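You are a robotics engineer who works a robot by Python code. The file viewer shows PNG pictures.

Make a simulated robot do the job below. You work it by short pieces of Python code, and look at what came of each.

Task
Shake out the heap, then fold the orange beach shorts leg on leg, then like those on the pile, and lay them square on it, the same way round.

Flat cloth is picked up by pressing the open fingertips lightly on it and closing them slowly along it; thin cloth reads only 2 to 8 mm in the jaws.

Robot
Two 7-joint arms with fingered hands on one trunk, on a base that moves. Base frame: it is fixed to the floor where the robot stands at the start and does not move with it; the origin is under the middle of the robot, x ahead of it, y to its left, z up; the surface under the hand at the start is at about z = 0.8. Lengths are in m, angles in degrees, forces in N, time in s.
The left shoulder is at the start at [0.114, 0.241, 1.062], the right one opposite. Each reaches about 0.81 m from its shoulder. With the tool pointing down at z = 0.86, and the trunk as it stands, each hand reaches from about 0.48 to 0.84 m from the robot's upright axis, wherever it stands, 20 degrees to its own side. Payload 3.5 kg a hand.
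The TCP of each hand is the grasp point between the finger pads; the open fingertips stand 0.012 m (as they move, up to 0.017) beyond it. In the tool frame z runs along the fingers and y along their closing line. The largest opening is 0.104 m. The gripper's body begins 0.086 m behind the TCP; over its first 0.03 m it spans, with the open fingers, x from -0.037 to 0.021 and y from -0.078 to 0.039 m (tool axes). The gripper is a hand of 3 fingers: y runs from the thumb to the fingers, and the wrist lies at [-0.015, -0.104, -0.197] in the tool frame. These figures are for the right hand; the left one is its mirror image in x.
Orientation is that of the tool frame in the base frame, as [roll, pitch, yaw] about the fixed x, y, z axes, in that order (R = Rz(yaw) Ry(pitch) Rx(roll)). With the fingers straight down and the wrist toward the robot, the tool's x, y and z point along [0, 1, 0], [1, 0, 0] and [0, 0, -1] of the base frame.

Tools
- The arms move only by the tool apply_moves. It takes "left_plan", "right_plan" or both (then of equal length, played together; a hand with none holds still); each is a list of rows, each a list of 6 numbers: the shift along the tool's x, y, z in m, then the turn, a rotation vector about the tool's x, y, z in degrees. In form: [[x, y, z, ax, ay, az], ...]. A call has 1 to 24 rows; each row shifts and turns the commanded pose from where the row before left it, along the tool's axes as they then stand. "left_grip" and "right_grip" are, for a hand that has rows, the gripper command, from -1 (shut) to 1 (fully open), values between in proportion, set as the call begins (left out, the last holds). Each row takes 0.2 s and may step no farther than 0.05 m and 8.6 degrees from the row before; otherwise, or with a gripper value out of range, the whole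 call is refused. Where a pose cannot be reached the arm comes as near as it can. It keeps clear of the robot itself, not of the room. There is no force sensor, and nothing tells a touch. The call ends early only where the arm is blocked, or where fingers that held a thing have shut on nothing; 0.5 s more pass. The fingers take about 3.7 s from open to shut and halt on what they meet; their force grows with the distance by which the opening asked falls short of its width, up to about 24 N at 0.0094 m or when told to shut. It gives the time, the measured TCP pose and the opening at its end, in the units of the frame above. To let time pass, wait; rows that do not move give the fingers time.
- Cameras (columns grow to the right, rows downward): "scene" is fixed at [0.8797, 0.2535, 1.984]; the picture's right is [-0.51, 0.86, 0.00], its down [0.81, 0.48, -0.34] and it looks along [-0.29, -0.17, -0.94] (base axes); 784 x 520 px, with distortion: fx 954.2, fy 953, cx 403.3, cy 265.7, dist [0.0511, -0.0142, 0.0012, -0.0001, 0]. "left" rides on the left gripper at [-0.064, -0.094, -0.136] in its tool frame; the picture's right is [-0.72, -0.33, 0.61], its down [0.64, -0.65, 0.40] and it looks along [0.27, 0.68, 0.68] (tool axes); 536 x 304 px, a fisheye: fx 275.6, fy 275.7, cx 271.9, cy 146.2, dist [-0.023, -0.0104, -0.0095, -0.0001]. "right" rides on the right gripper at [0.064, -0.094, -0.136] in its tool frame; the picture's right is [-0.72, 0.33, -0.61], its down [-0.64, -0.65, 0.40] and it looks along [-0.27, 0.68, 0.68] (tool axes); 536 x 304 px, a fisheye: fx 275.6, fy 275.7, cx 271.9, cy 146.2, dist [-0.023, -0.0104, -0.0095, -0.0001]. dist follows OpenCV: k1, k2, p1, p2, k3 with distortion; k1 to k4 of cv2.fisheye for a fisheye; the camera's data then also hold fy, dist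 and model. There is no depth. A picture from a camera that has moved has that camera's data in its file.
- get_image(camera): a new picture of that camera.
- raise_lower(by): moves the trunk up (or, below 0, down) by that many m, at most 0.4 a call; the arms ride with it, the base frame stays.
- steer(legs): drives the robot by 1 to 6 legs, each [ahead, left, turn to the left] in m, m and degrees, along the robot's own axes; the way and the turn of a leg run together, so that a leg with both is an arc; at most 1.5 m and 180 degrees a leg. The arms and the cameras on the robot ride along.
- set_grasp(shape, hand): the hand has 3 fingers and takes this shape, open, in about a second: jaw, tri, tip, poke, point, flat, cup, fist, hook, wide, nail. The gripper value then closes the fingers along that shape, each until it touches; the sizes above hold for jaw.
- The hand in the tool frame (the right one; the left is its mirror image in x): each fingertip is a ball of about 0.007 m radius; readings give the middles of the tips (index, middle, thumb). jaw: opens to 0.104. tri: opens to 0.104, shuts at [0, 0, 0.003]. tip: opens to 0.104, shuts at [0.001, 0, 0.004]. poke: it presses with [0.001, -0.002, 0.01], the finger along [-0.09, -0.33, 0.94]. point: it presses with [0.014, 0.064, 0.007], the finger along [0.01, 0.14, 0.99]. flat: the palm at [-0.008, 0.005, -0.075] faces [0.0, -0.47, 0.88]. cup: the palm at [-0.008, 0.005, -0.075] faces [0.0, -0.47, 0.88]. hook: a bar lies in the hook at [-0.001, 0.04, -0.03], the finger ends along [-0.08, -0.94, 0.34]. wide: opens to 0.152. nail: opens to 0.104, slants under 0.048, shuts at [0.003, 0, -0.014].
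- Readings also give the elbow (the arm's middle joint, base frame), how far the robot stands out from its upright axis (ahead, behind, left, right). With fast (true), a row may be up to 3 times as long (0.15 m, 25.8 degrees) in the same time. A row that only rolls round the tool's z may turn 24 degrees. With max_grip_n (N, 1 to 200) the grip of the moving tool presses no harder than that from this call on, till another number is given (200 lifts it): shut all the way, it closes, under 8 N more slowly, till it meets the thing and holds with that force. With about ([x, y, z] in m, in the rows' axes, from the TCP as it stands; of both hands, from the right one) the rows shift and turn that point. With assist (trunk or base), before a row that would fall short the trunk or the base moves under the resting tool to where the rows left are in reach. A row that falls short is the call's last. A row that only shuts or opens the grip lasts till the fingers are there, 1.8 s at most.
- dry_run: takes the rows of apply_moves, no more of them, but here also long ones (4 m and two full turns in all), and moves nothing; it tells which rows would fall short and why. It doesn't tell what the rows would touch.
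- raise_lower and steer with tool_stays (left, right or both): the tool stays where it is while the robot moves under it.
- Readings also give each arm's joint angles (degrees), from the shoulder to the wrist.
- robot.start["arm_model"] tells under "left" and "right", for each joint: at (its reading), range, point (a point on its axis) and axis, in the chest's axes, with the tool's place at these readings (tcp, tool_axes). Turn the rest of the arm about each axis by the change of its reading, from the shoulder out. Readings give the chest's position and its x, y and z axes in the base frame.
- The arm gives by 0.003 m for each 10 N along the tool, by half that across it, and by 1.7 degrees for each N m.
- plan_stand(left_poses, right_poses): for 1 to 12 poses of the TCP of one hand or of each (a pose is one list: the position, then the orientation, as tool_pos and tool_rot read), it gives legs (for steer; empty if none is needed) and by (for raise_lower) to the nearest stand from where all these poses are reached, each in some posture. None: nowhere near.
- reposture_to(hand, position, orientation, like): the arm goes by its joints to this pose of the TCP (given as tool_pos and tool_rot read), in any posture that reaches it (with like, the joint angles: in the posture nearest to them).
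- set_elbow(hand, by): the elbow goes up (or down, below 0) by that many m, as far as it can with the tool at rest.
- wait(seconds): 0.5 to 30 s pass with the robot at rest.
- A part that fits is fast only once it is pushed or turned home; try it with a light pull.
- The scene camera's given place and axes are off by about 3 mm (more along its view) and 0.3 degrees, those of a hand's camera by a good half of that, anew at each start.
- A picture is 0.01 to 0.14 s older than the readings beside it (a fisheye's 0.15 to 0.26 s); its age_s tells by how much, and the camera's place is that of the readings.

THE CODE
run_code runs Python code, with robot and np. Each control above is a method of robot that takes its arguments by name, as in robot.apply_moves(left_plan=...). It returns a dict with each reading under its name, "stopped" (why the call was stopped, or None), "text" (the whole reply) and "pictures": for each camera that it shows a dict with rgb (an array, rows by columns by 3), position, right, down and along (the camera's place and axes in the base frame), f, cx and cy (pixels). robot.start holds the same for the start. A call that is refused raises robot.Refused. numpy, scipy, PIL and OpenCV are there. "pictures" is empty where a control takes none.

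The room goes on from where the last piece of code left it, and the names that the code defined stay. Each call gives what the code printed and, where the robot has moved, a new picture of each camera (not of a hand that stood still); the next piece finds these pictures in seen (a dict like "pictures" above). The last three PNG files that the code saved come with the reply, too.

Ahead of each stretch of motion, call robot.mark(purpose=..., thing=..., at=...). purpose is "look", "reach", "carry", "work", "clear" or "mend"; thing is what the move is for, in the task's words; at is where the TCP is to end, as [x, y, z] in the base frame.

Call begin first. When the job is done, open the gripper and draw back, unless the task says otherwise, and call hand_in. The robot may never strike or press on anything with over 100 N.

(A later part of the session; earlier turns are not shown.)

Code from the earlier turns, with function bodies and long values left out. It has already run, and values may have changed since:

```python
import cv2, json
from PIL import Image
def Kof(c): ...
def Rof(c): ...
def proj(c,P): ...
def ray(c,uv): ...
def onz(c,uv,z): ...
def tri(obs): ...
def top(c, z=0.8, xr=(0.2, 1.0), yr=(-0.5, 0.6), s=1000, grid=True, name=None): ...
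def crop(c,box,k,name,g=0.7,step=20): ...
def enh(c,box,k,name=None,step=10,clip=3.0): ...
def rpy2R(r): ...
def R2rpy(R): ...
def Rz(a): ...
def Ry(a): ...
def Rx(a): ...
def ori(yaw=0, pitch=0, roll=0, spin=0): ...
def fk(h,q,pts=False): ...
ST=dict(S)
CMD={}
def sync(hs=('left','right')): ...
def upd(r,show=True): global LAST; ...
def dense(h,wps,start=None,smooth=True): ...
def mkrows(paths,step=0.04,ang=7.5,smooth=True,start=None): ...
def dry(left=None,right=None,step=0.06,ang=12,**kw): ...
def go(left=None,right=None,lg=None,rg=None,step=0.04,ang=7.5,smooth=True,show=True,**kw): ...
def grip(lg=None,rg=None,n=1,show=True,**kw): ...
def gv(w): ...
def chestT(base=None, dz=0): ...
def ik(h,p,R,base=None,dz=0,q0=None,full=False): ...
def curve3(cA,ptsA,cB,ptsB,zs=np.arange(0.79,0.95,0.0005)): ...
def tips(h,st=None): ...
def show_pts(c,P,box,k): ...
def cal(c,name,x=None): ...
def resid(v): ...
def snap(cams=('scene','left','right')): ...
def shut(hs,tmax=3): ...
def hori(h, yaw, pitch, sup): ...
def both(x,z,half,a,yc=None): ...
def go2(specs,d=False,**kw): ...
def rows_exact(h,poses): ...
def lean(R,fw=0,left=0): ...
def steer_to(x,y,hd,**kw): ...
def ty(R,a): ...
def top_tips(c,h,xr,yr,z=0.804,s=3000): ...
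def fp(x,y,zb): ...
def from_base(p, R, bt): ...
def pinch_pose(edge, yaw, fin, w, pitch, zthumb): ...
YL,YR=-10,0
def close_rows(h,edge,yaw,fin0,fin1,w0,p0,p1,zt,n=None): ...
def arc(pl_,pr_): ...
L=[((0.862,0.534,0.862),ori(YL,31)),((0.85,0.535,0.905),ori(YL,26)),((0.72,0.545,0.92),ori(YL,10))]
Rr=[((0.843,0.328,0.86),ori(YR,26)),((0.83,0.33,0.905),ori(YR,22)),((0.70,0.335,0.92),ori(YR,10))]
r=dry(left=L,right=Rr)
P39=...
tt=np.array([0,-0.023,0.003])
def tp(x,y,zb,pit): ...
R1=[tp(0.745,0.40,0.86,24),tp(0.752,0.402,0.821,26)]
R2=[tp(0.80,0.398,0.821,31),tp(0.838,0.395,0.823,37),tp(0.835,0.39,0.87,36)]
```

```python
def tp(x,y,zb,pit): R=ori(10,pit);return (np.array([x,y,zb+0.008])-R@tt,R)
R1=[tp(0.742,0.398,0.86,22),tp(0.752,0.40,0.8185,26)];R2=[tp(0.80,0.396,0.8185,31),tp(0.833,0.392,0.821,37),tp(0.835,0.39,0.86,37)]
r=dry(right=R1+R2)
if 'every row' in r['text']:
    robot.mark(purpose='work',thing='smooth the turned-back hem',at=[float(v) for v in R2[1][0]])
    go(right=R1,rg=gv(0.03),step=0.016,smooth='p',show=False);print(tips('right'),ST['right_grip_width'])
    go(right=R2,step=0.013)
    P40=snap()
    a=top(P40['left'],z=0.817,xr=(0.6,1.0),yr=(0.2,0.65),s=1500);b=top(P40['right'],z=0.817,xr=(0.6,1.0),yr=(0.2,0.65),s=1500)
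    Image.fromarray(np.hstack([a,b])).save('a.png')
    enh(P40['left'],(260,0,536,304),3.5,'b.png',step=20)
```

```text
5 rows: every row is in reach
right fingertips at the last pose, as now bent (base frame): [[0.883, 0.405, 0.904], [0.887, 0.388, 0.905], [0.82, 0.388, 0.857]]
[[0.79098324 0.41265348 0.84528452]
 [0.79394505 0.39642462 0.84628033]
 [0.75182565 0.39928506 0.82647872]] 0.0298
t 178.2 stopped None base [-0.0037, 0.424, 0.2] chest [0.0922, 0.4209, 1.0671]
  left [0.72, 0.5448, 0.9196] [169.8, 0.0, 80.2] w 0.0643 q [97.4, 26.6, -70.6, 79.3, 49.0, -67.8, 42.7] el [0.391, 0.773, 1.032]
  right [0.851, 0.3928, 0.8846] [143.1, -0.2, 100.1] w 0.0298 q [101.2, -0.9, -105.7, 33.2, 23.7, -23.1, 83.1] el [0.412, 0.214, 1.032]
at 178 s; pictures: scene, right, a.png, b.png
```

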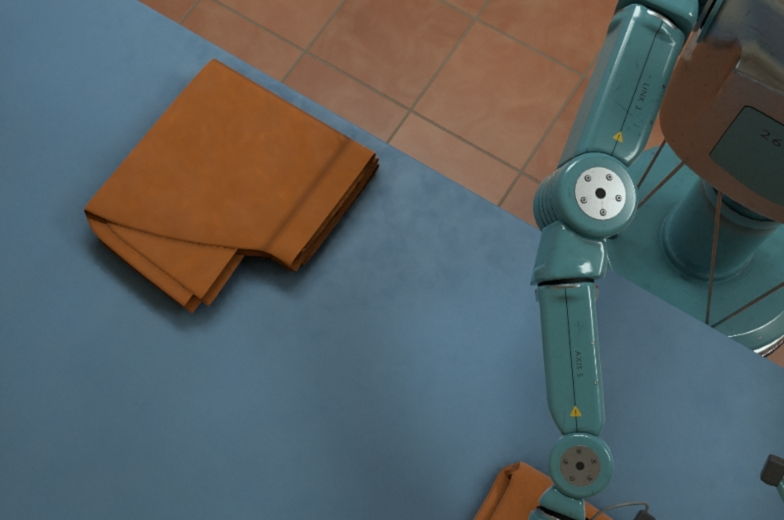

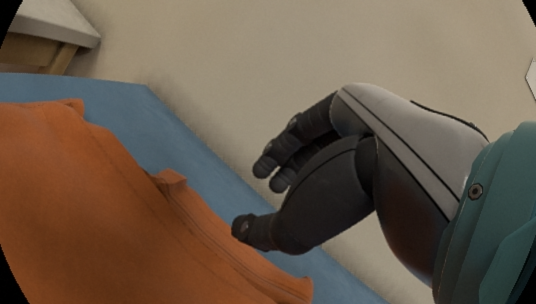

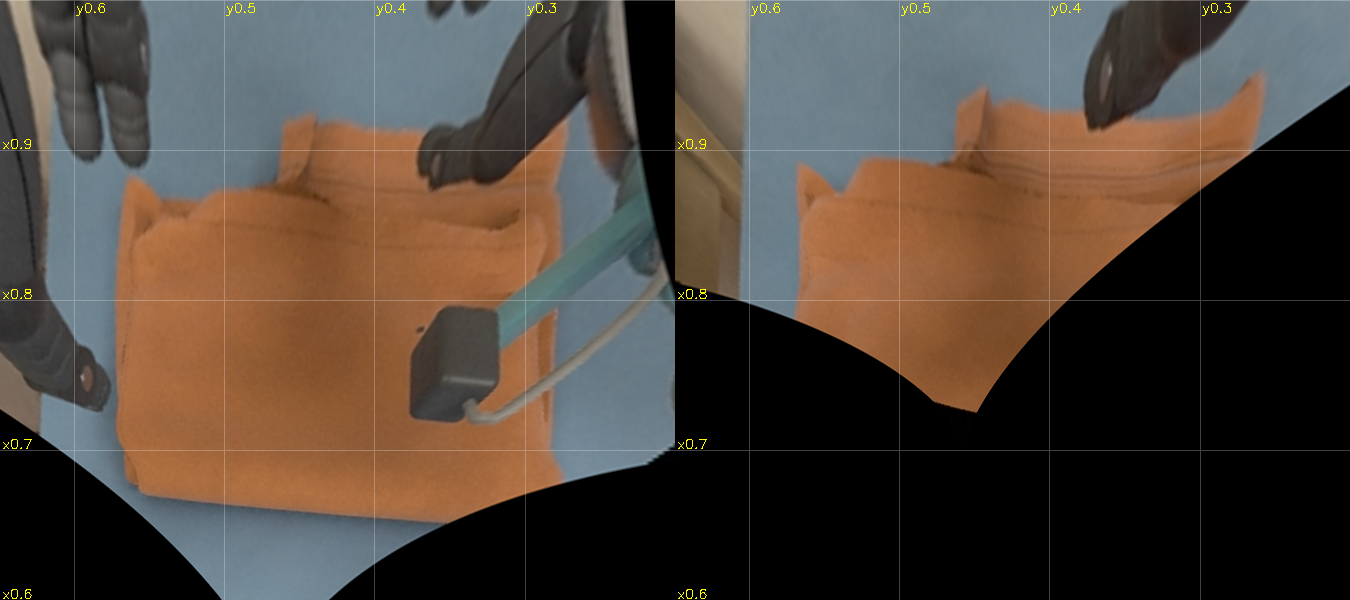

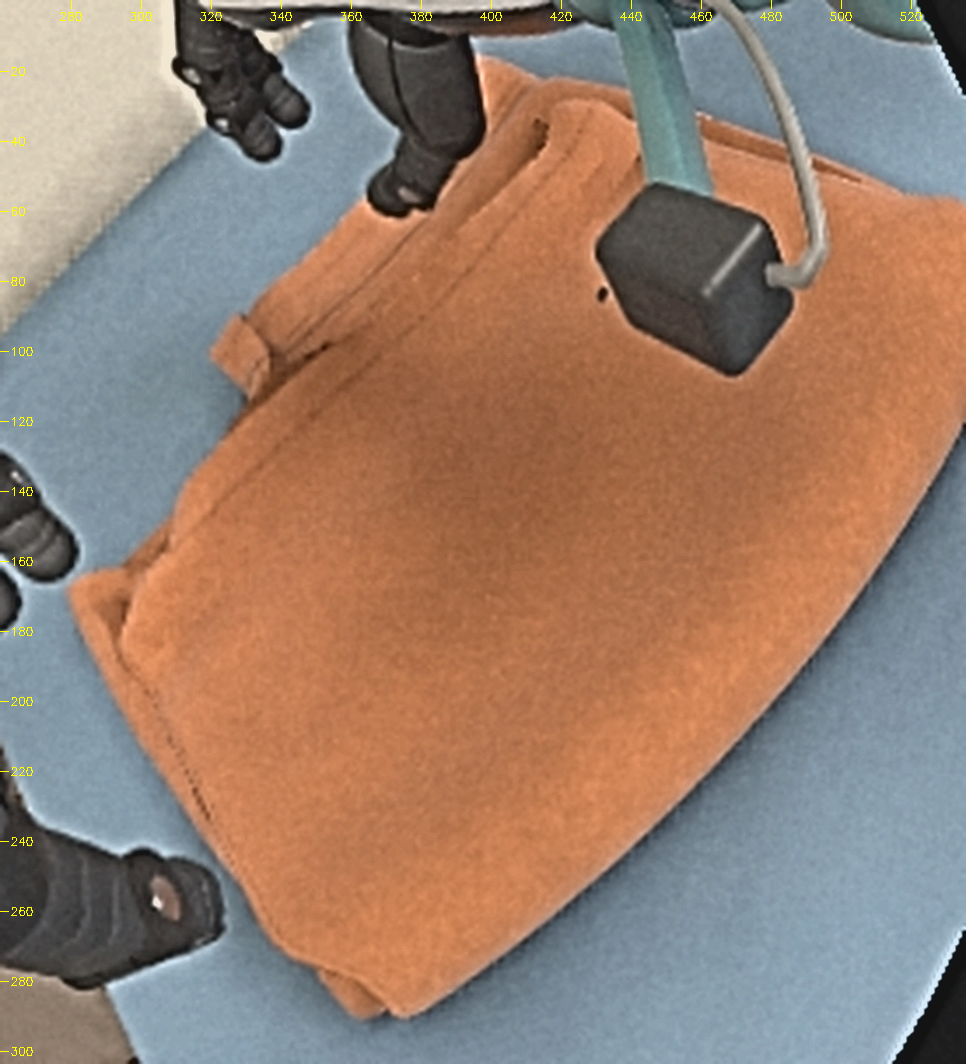

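```python
def chk(h,p,R,b,q0=None):
    q,e,ea,W=ik(h,p,R,b,0,q0,full=True)
    return '%.3f/%2.0f[%3.0f %3.0f %4.0f]'%(e,ea,q[1],q[3],q[5])
for b in[(0.09,0.20,-45),(0.09,0.12,-45),(0.09,0.18,-55),(0.09,0.12,-55),(0.09,0.05,-35),(0.05,0.0,-25)]:
    for yr in(-93,-68):
        o=[chk('right',(0.44,-0.05,1.12),ori(yr,20),b,[150,10,-100,100,40,-105,100]),chk('right',(0.425,-0.305,0.865),ori(yr,5),b,[120,10,-110,80,40,-95,110]),
           chk('left',(0.635,-0.06,1.12),ori(-85,20),b),chk('left',(0.62,-0.317,0.865),ori(-85,5),b)]
        print(b,yr,' | '.join(o))
```

```text
(0.09, 0.2, -45) -93 0.002/ 1[-23  72 -115] | 0.000/ 0[ 15  95  -97] | 0.000/ 0[ 57 104  -69] | 0.000/ 0[  5  43  -53]
(0.09, 0.2, -45) -68 0.000/ 0[-11  92 -108] | 0.000/ 0[ 26 107  -90] | 0.000/ 0[ 57 104  -69] | 0.000/ 0[  5  43  -53]
(0.09, 0.12, -45) -93 0.023/10[-23  76 -115] | 0.000/ 0[  5 100  -98] | 0.000/ 0[ 71 111  -71] | 0.000/ 0[ 25  76  -55]
(0.09, 0.12, -45) -68 0.000/ 0[-23  82 -111] | 0.000/ 0[ 16 112  -93] | 0.000/ 0[ 71 111  -71] | 0.000/ 0[ 25  76  -55]
(0.09, 0.18, -55) -93 0.024/10[-23  76 -109] | 0.000/ 0[ -2  82  -97] | 0.000/ 0[ 78 113  -72] | 0.000/ 0[ 32  73  -55]
(0.09, 0.18, -55) -68 0.000/ 0[-22  81 -106] | 0.000/ 0[  9  96  -88] | 0.000/ 0[ 78 113  -72] | 0.000/ 0[ 32  73  -55]
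(0.09, 0.12, -55) -93 0.038/16[-23  78 -106] | 0.000/ 0[ -8  86  -99] | 0.000/ 0[ 89 116  -73] | 0.000/ 0[ 44  90  -55]
(0.09, 0.12, -55) -68 0.013/ 6[-23  83  -99] | 0.000/ 0[  3 100  -91] | 0.000/ 0[ 89 116  -73] | 0.000/ 0[ 44  90  -55]
(0.09, 0.05, -35) -93 0.024/14[-23  76 -115] | 0.000/ 0[  7 112  -98] | 0.000/ 0[ 66 109  -71] | 0.000/ 0[ 21  79  -55]
(0.09, 0.05, -35) -68 0.006/ 3[-23  81 -114] | 0.000/ 0[ 16 125  -97] | 0.000/ 0[ 66 109  -71] | 0.000/ 0[ 21  79  -55]
(0.05, 0.0, -25) -93 0.034/17[-23  71 -115] | 0.000/ 0[  7 112  -98] | 0.000/ 0[ 53  94  -75] | 0.000/ 0[ 11  66  -56]
(0.05, 0.0, -25) -68 0.015/ 6[-23  76 -115] | 0.000/ 0[ 16 125  -98] | 0.000/ 0[ 53  94  -75] | 0.000/ 0[ 11  66  -56]
at 178 s; pictures: none, as the robot has not moved
```

```python
EL,ER=(0.667,0.524),(0.651,0.326);YL,YR=-9,6
pl=pinch_pose(EL,YL,0.056,0.06,12.5,0.8075);pr=pinch_pose(ER,YR,0.056,0.06,12.5,0.8075)
print(pl[0],pr[0])
up=np.array([0,0,0.05])
robot.mark(purpose='reach',thing='fold edge of the folded orange beach shorts',at=[float(v) for v in pr[0]])
go(left=[((0.70,0.535,0.905),ori(YL,11)),(pl[0]+up,pl[1])],right=[((0.75,0.35,0.895),ori(8,22)),(pr[0]+up,pr[1])],lg=gv(0.06),rg=gv(0.06),step=0.03,smooth='p')
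P41=snap()
a=top_tips(P41['left'],'left',(0.6,0.82),(0.40,0.62),z=0.817);b=top_tips(P41['right'],'right',(0.6,0.82),(0.24,0.46),z=0.817)
Image.fromarray(np.hstack([a[:655],b[:655]])).save('a.png')
```

```text
[0.68592733 0.52100221 0.81861031] [0.67005828 0.32800311 0.81861031]
t 180.1 stopped None base [-0.0037, 0.424, 0.2] chest [0.0926, 0.421, 1.0667]
  left [0.6859, 0.5206, 0.8676] [167.8, 0.1, 81.0] w 0.0592 q [91.4, 28.6, -74.4, 91.0, 38.7, -67.9, 55.5] el [0.382, 0.782, 1.002]
  right [0.6694, 0.3277, 0.868] [167.5, 0.1, 96.2] w 0.0589 q [115.9, 28.1, -108.7, 95.9, 47.3, -57.5, 80.9] el [0.389, 0.063, 1.104]
at 180 s; pictures: scene, right, left, a.png
```

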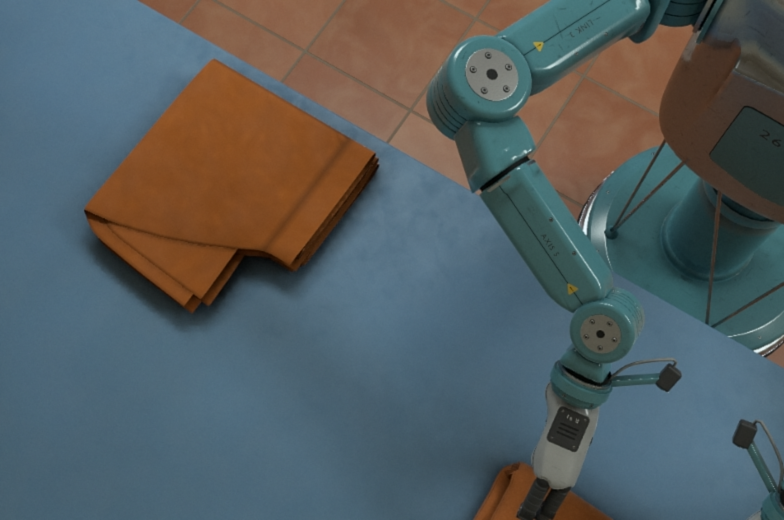

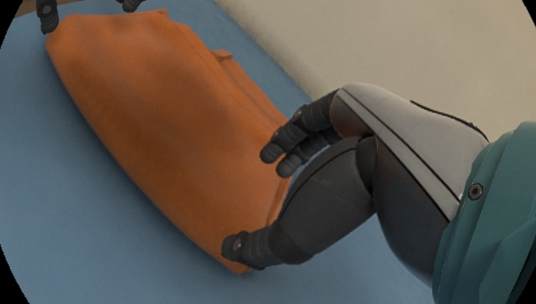

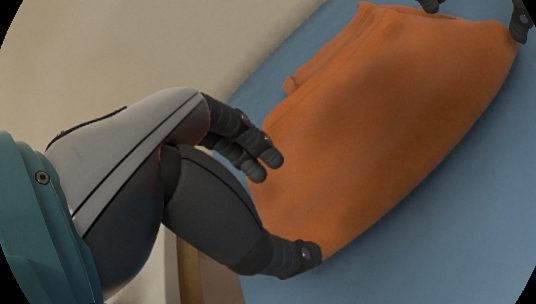

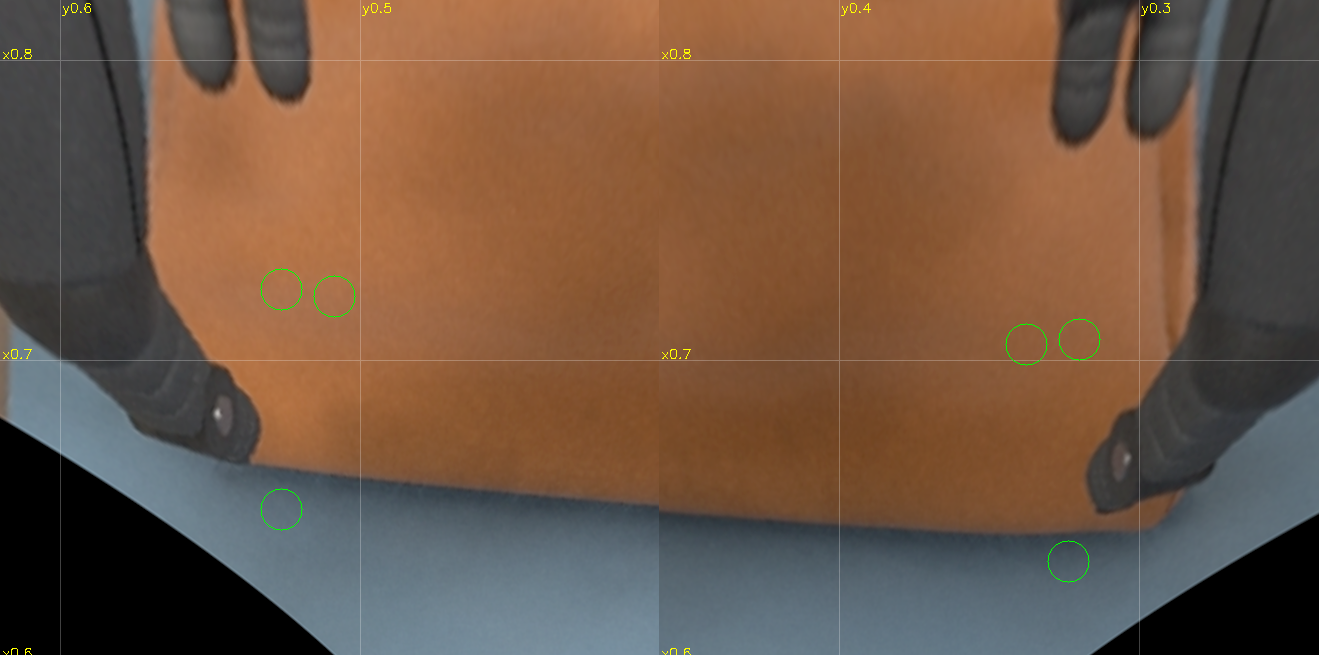

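```python
EL,ER=(0.664,0.524),(0.644,0.328)
pl=pinch_pose(EL,YL,0.056,0.06,12.5,0.8075);pr=pinch_pose(ER,YR,0.056,0.06,12.5,0.8075)
go(left=[pl],right=[pr],step=0.015,show=False);print(tips('left'),tips('right'))
def cl(h,E,Y):
    poses=[]
    for i in range(1,12):
        w=max(0.06-0.0055*i,0.006);a=i/11
        poses.append(pinch_pose(E,Y,0.056+0.002*a,w,min(34,np.degrees(np.arcsin(0.016/(w+0.0146)))),0.8075))
    return rows_exact(h,poses+[poses[-1]]*2)
Lr,Le=cl('left',EL,YL);Rr,Re=cl('right',ER,YR)
robot.mark(purpose='work',thing='pinch the fold of the orange beach shorts',at=[float(v) for v in Re[0]])
upd(robot.apply_moves(left_plan=Lr,right_plan=Rr,left_grip=-1,right_grip=-1));CMD['left']=Le;CMD['right']=Re
print(Le[0],Re[0]);print(tips('left'),tips('right'))
P42=snap()
a=enh(P42['left'],(220,60,500,300),2.4,step=20);b=enh(P42['right'],(60,60,340,300),2.4,step=20)
Image.fromarray(np.hstack([a,b])).save('a.png')
```

```text
[[0.71789924 0.50787312 0.8242246 ]
 [0.72039327 0.52549954 0.82479816]
 [0.64688889 0.52565437 0.80898954]] [[0.69821892 0.33924435 0.82515709]
 [0.69982844 0.32161425 0.82471088]
 [0.6266045  0.32600523 0.80947559]]
t 184.4 stopped None base [-0.0037, 0.424, 0.2] chest [0.0914, 0.4211, 1.0667]
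  left [0.7097, 0.5146, 0.8198] [145.7, 0.1, 80.9] w 0.0 q [76.2, 29.8, -75.4, 93.0, -1.0, -53.2, 74.7] el [0.355, 0.788, 0.933]
  right [0.69, 0.3338, 0.8207] [145.8, -0.1, 96.3] w 0.0 q [101.2, 28.4, -110.6, 98.1, 3.0, -61.1, 105.1] el [0.389, 0.061, 1.031]
[0.71094169 0.51656517 0.8160264 ] [0.69126646 0.33296791 0.8160264 ]
[[0.71471814 0.50700649 0.8173532 ]
 [0.71837423 0.52779147 0.81826286]
 [0.69988165 0.5159528  0.81001481]] [[0.69705331 0.34071645 0.82030829]
 [0.69706047 0.32069664 0.82011538]
 [0.68110534 0.33253392 0.81060683]]
at 184 s; pictures: scene, right, left, a.png
```

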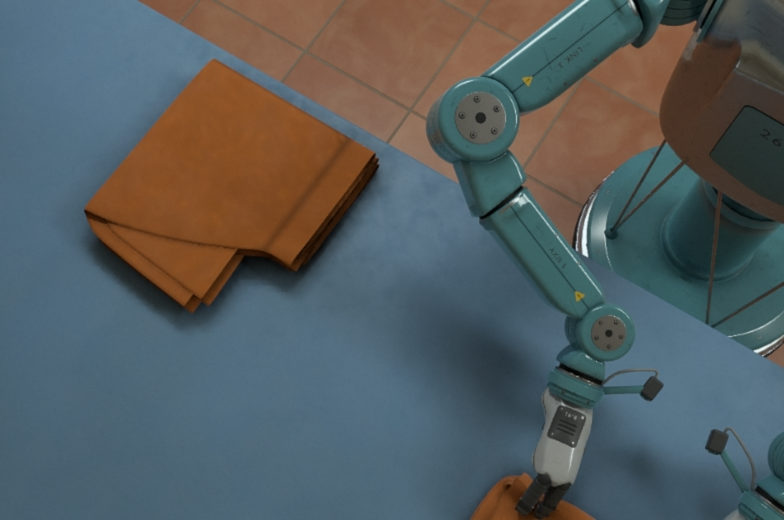

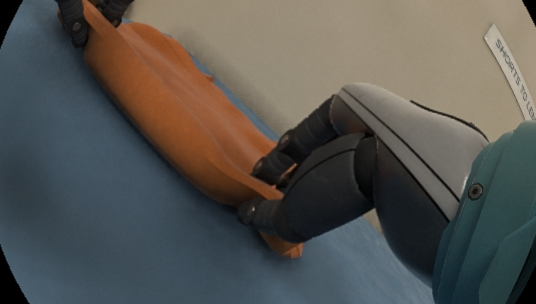

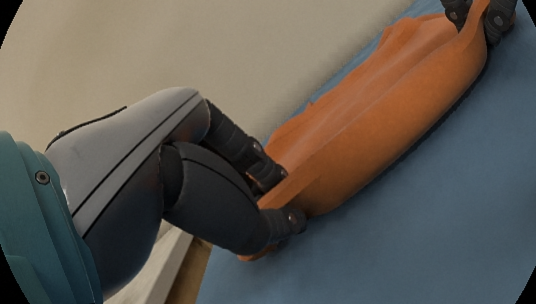

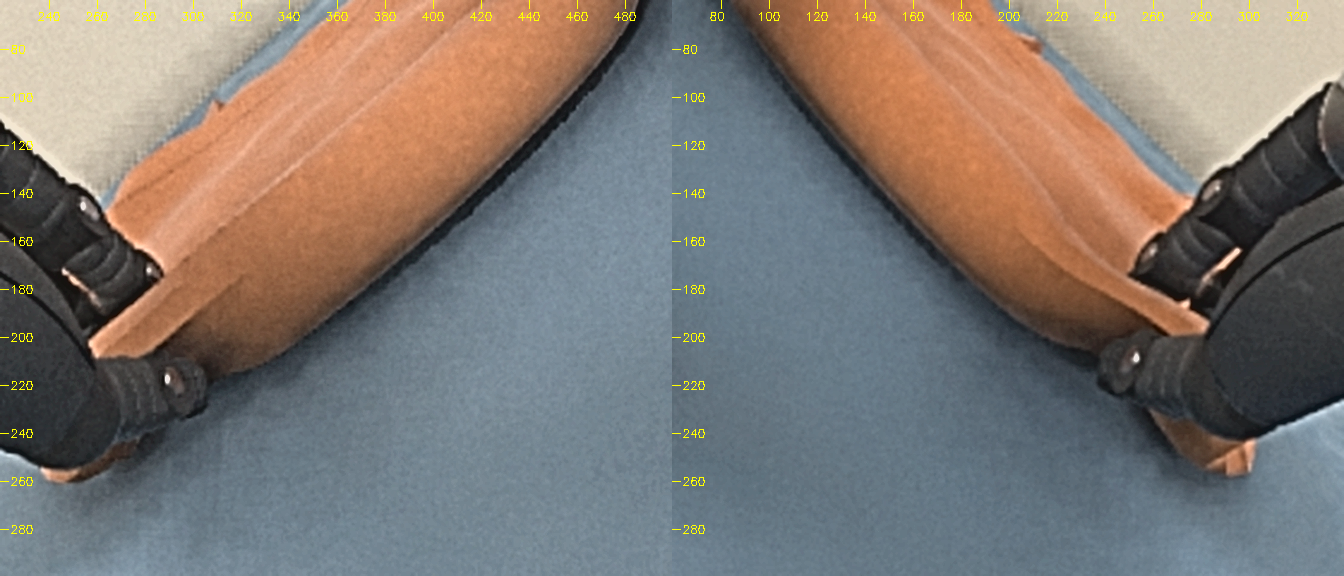

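```python
robot.mark(purpose='carry',thing='folded orange beach shorts to the pile',at=[0.425,-0.305,0.865])
GL,GR=CMD['left'][0].copy(),CMD['right'][0].copy()
go(left=[(GL+[0.005,0,0.08],ori(YL,27)),(GL+[0.015,0,0.20],ori(YL,15))],right=[(GR+[0.005,0,0.08],ori(YR,27)),(GR+[0.015,0,0.20],ori(YR,15))],step=0.025,smooth='p')
P43=snap()
a=enh(P43['left'],(220,0,536,304),2.1,step=20);b=enh(P43['right'],(24,0,340,304),2.1,step=20)
Image.fromarray(np.hstack([a,b])).save('a.png')
enh(P43['scene'],(440,380,700,520),4.5,'b.png',step=20)
```

```text
t 186.9 stopped None base [-0.0037, 0.424, 0.2] chest [0.0924, 0.421, 1.0672]
  left [0.7261, 0.5163, 1.0153] [164.9, 0.0, 80.9] w 0.0 q [106.2, 21.2, -67.8, 75.8, 49.7, -73.0, 42.8] el [0.401, 0.747, 1.077]
  right [0.7057, 0.3334, 1.0163] [165.0, -0.2, 96.1] w 0.0 q [127.6, 23.9, -101.3, 82.2, 66.1, -60.5, 62.5] el [0.38, 0.085, 1.1649]
at 188 s; pictures: scene, right, left, a.png, b.png
```

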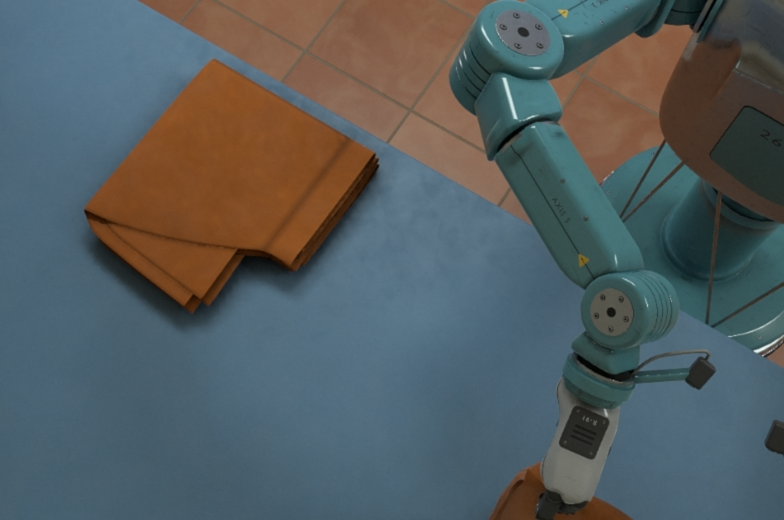

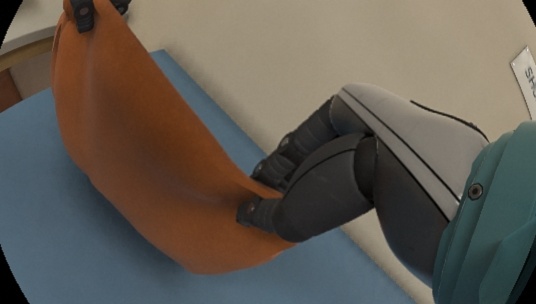

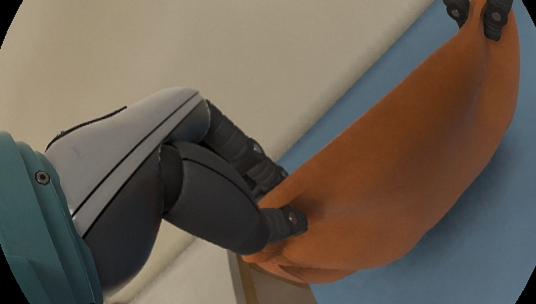

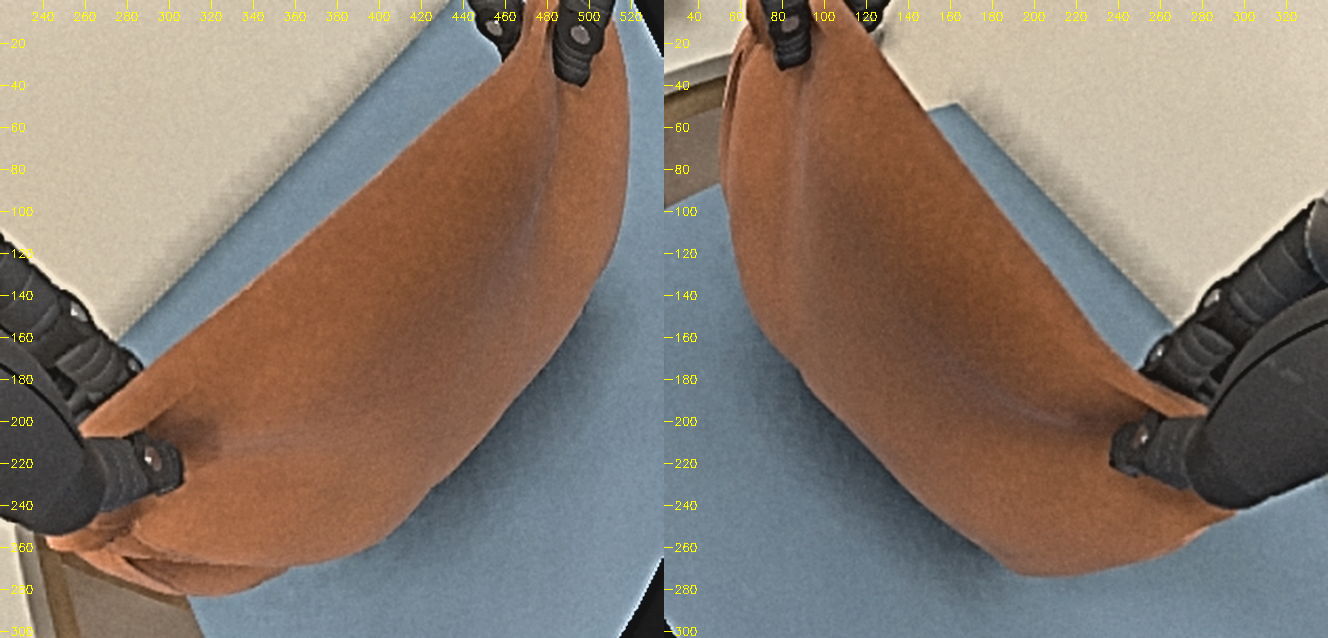

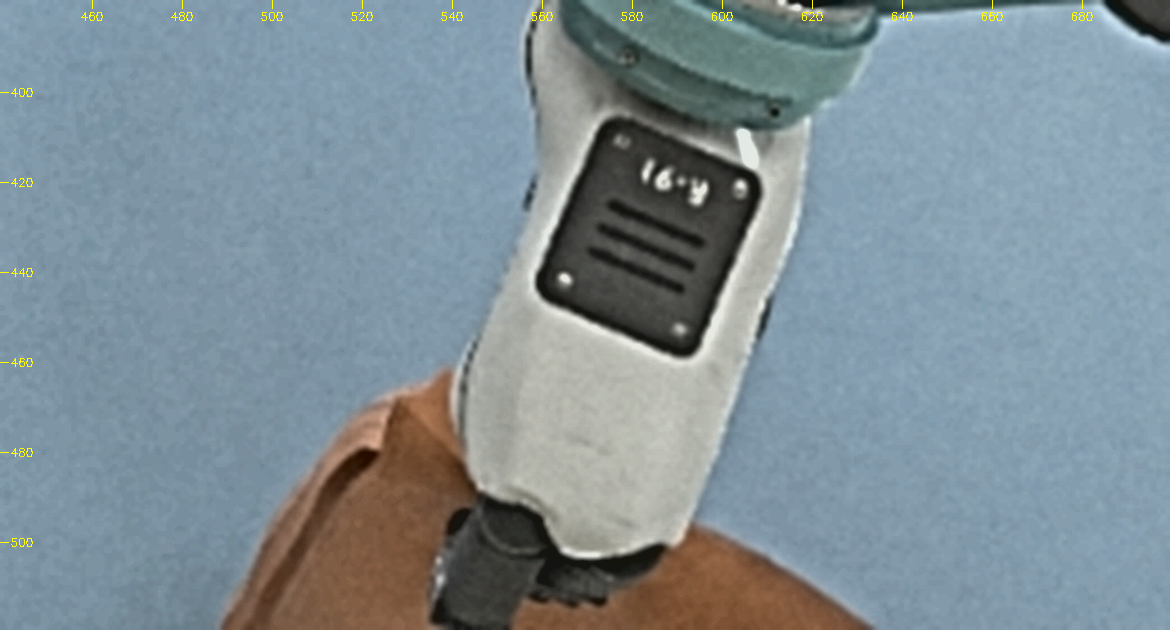

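```python
B3=(0.09,0.36,-45.0)
YRp,YLp=-72,-92
Rs_=from_base((0.45,0.11,1.085),ori(YRp,15),B3);Ls_=from_base((0.639,0.10,1.085),ori(YLp,15),B3)
print(Rs_[0],Ls_[0])
mid=(Rs_[0]+Ls_[0])/2;c0=(CMD['left'][0]+CMD['right'][0])/2
L=[];Rr=[]
for a,z in((0.1,1.07),(0.4,1.09),(0.7,1.09)):
    c=c0+(mid-c0)*a;ang=-6.2+(-48+6.2)*a;d=Rz(ang)@[0,0.0945,0]
    L.append((np.r_[(c+d)[:2],z],ori(YL+(YLp+45-YL)*a,15)));Rr.append((np.r_[(c-d)[:2],z],ori(YR+(YRp+45-YR)*a,15)))
L.append(Ls_);Rr.append(Rs_)
# the lowering that follows, in the present stand
L2=[from_base((0.636,0.02,0.985),ori(YLp,8),B3),from_base((0.622,-0.313+0.16,0.866),ori(YLp,0),B3)]
R2=[from_base((0.447,0.03,0.985),ori(YRp,8),B3),from_base((0.433,-0.302+0.16,0.866),ori(YRp,0),B3)]
r=dry(left=L+L2,right=Rr+R2)
```

```text
[0.427361   0.50328691 1.085     ] [0.56763257 0.63034944 1.085     ]
12 rows: every row is in reach
left fingertips at the last pose, as now bent (base frame): [[0.733, 0.433, 0.861], [0.746, 0.446, 0.86], [0.724, 0.45, 0.862]]
right fingertips at the last pose, as now bent (base frame): [[0.6, 0.317, 0.861], [0.593, 0.304, 0.861], [0.582, 0.32, 0.863]]
at 188 s; pictures: scene
```

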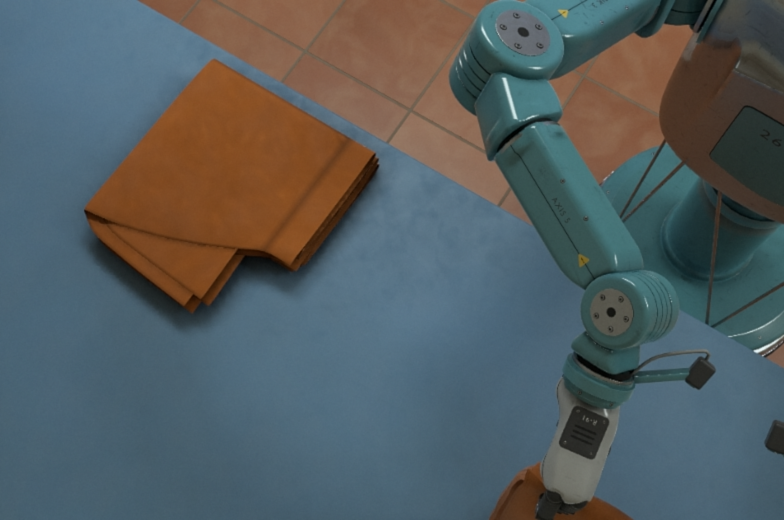

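```python
ok=go(left=L,right=Rr,step=0.03,smooth='p')
if ok:
    steer_to(*B3)
    P44=snap()
    enh(P44['scene'],(330,150,650,470),3.3,'a.png',step=20)
```

```text
t 190.9 stopped None base [-0.0037, 0.424, 0.2] chest [0.0927, 0.4208, 1.0662]
  left [0.5672, 0.6297, 1.084] [164.9, 0.0, 43.0] w 0.0 q [102.3, 53.2, -48.1, 99.8, 95.1, -77.0, 0.6] el [0.309, 0.891, 1.069]
  right [0.4269, 0.5032, 1.0842] [164.7, -0.1, 63.2] w 0.0 q [154.0, -13.8, -91.1, 88.9, 94.3, -109.4, 120.7] el [0.302, 0.281, 1.275]
t 193.8 stopped None base [0.0875, 0.3556, -44.6] chest [0.1598, 0.2896, 1.0661]
  left [0.6431, 0.1039, 1.0843] [165.0, 0.1, -1.9] w 0.0 q [102.4, 53.3, -48.0, 99.8, 95.2, -77.2, 0.6] el [0.644, 0.471, 1.07]
  right [0.4544, 0.1128, 1.0844] [164.9, -0.1, 18.4] w 0.0 q [154.0, -13.7, -91.0, 88.9, 94.4, -109.5, 120.7] el [0.209, 0.043, 1.275]
at 195 s; pictures: scene, right, left, a.png
```

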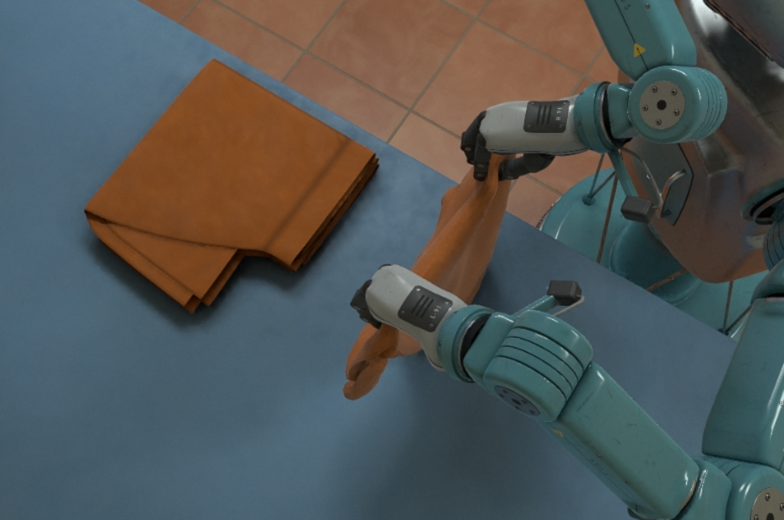

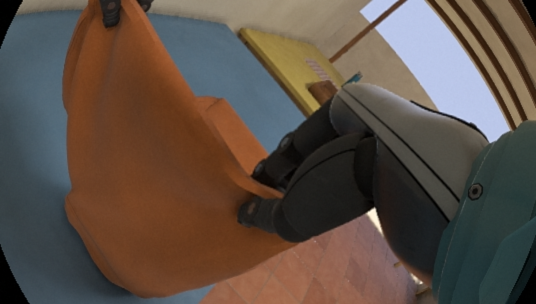

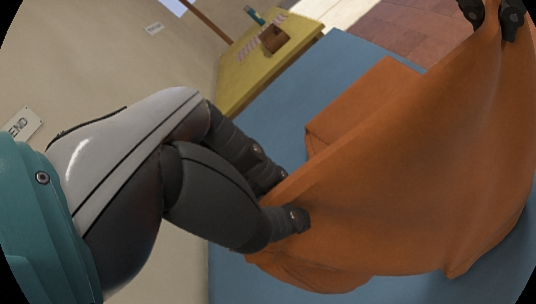

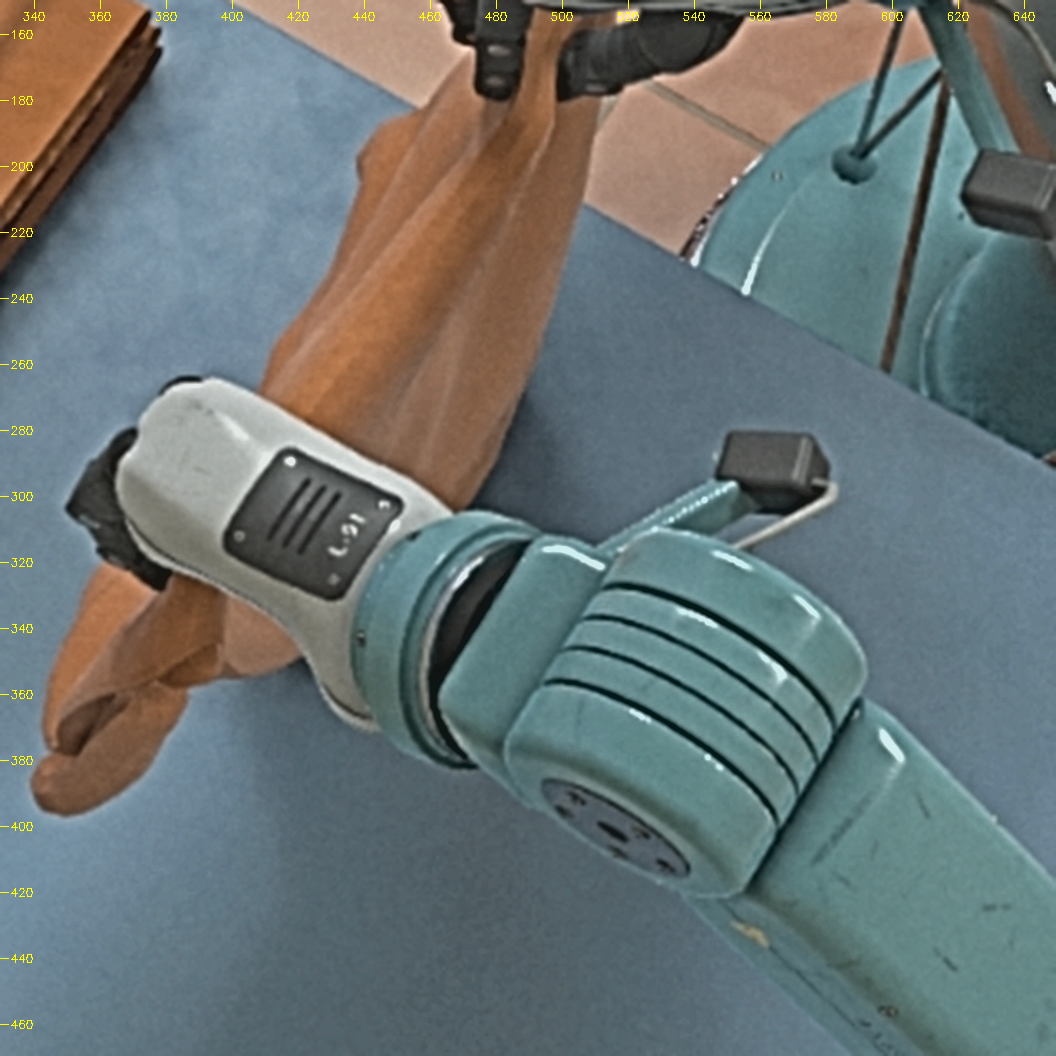

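```python
a=enh(P44['left'],(230,0,536,304),2.2,step=20);b=enh(P44['right'],(24,0,340,304),2.2,step=20)
Image.fromarray(np.hstack([a,b])).save('a.png')
print(tri([(P44['right'],(66,199)),(P44['left'],(452,278))]))
print(tri([(P44['right'],(66,199)),(P44['left'],(452,278)),(P44['scene'],(420,350))]))
print(tri([(P44['scene'],(345,392)),(P44['left'],(335,293))]))
```

```text
(array([0.59280159, 0.14030263, 0.84094242]), [array([-2.3,  0.6]), array([-0.7, -2.6])])
(array([0.59635828, 0.12868416, 0.81813834]), [array([1.2, 2. ]), array([-4.5, -4.3]), array([6. , 4.8])])
(array([0.70787546, 0.08853767, 0.91515864]), [array([3.5, 5.9]), array([-0.1, -6.2])])
at 195 s; pictures: a.png
```

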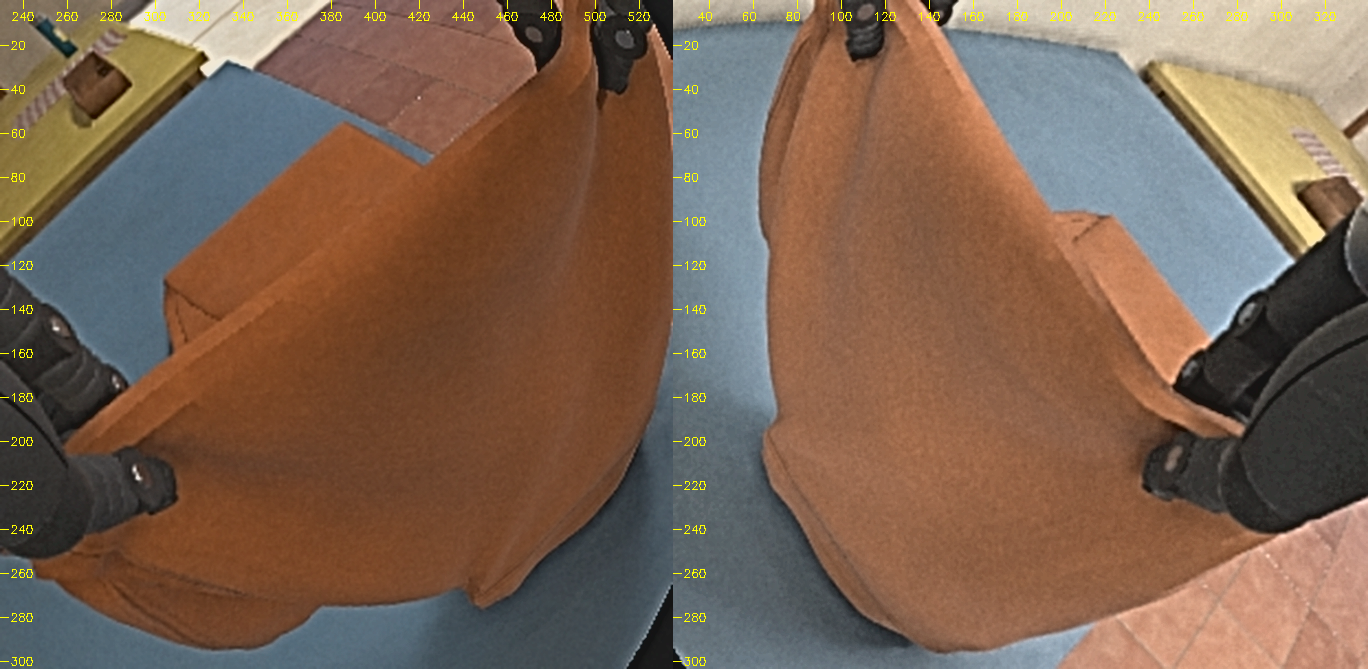

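```python
def PP(y,z,pit,dx=0): 
    return ((0.433+dx+0.042*(y+0.302)+0.189,y-0.011,z),ori(YLp,pit)),((0.433+dx+0.042*(y+0.302),y,z),ori(YRp,pit))
W=[PP(0.075,1.05,12),PP(-0.005,1.005,8)]
go(left=[w[0] for w in W],right=[w[1] for w in W],step=0.022,smooth='p')
P45=snap()
```

```text
t 198.1 stopped None base [0.0875, 0.3555, -44.6] chest [0.16, 0.2897, 1.0658]
  left [0.6336, -0.0165, 1.0049] [172.0, 0.1, -2.0] w 0.0 q [101.1, 32.8, -58.1, 83.0, 82.1, -73.7, 0.0] el [0.633, 0.361, 1.055]
  right [0.4456, -0.005, 1.0051] [172.0, 0.1, 18.0] w 0.0 q [142.5, 4.4, -101.5, 103.0, 85.9, -98.3, 119.7] el [0.182, -0.064, 1.238]
at 199 s; pictures: scene, right, left
```

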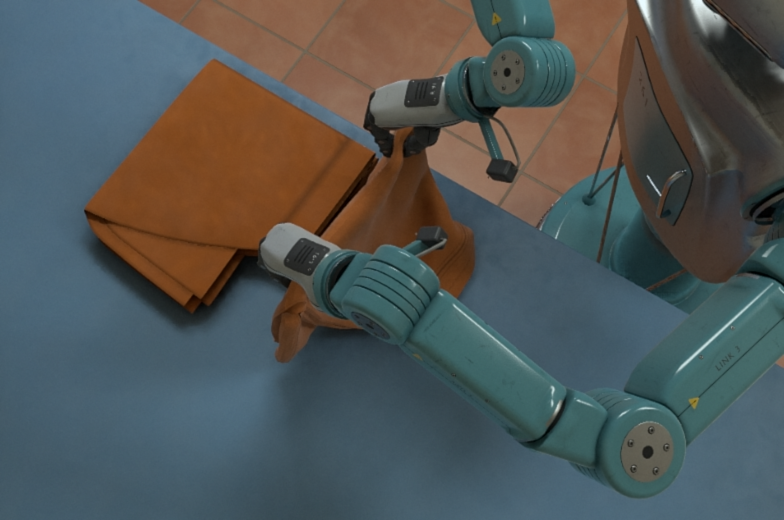

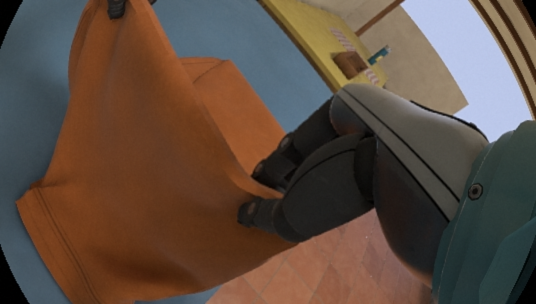

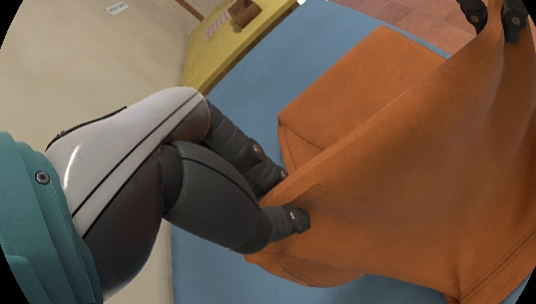

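```python
bx,by,bh=ST['robot x, y, heading']
steer_to(bx-0.006,by-0.16,bh)
P46=snap()
top(P46['scene'],z=0.84,xr=(0.32,0.78),yr=(-0.42,0.12),s=2000,name='a.png')
```

```text
t 202.9 stopped None base [0.0843, 0.1962, -44.8] chest [0.1541, 0.1297, 1.0657]
  left [0.6288, -0.1752, 1.0047] [172.0, 0.0, -1.8] w 0.0 q [101.1, 32.8, -58.1, 83.1, 82.0, -73.6, 0.0] el [0.627, 0.203, 1.055]
  right [0.441, -0.1644, 1.0046] [172.0, 0.0, 18.1] w 0.0 q [142.4, 4.4, -101.5, 102.9, 85.8, -98.3, 119.6] el [0.178, -0.223, 1.238]
at 204 s; pictures: scene, right, left, a.png
```

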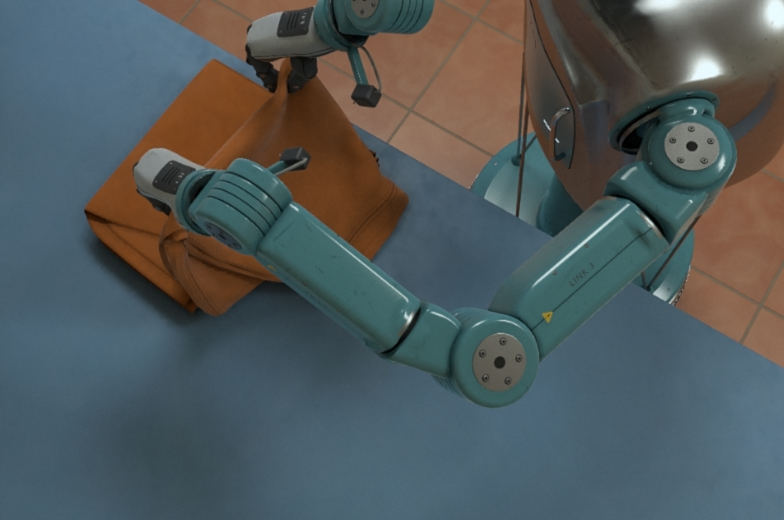

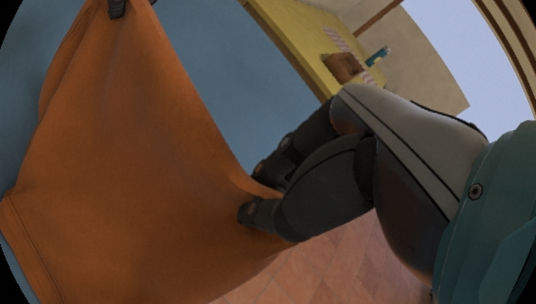

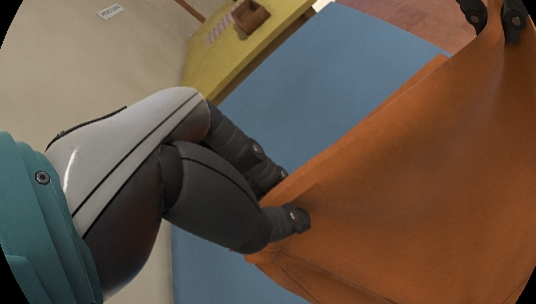

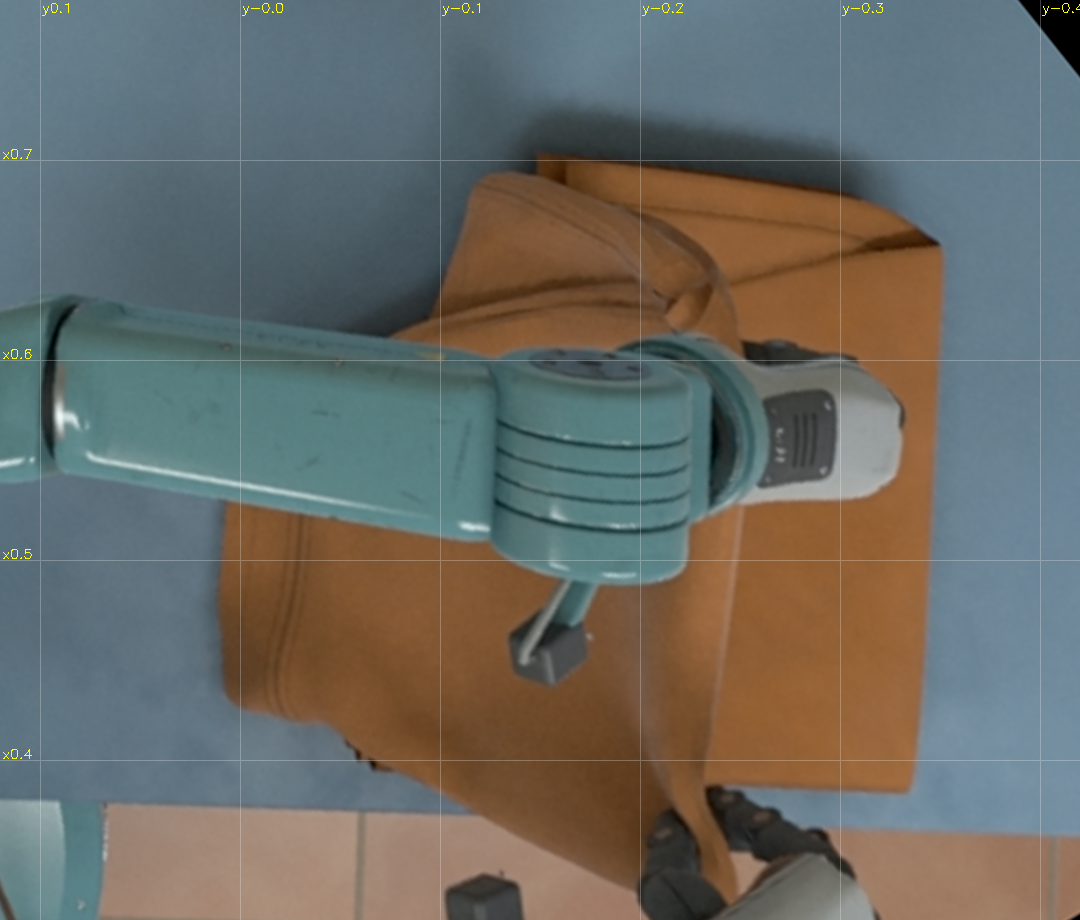

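```python
L=[((0.616,-0.245,0.955),ori(YLp,6)),((0.616,-0.298,0.885),ori(YLp,2))]
Rr=[((0.427,-0.239,0.955),ori(YRp,6)),((0.427,-0.293,0.885),ori(YRp,2))]
r=dry(left=L,right=Rr)
if 'every row' in r['text']:
    go(left=L,right=Rr,step=0.02,smooth='p')
    P47=snap()
    def top_pile(c,z=0.853,name=None,xr=(0.32,0.78),yr=(-0.42,0.06),s=2200):
        im=top(c,z=z,xr=xr,yr=yr,s=s)
        poly=np.array([(0.383,-0.334),(0.394,-0.067),(0.587,-0.077),(0.587,-0.115),(0.603,-0.149),(0.682,-0.151),(0.70,-0.165),(0.68,-0.31),(0.657,-0.35)])
        pts=np.c_[(yr[1]-poly[:,1])*s,(xr[1]-poly[:,0])*s].astype(np.int32)
        cv2.polylines(im,[pts],True,(0,255,0),1)
        if name: Image.fromarray(im).save(name)
        return im
    top_pile(P47['scene'],name='a.png')
```

```text
3 rows: every row is in reach
left fingertips at the last pose, as now bent (base frame): [[0.61, -0.301, 0.882], [0.628, -0.3, 0.88], [0.613, -0.283, 0.882]]
right fingertips at the last pose, as now bent (base frame): [[0.434, -0.294, 0.88], [0.419, -0.299, 0.88], [0.423, -0.28, 0.882]]
t 207.5 stopped None base [0.0843, 0.1957, -44.7] chest [0.1537, 0.1304, 1.0669]
  left [0.6154, -0.2977, 0.8851] [178.0, -0.2, -1.9] w 0.0 q [98.1, 5.1, -64.2, 42.9, 75.5, -63.3, -14.9] el [0.552, 0.077, 1.036]
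  right [0.427, -0.2922, 0.8858] [177.8, 0.1, 18.2] w 0.0 q [128.2, 20.5, -114.3, 103.9, 69.7, -82.7, 112.1] el [0.137, -0.305, 1.164]
at 207 s; pictures: scene, right, left, a.png
```

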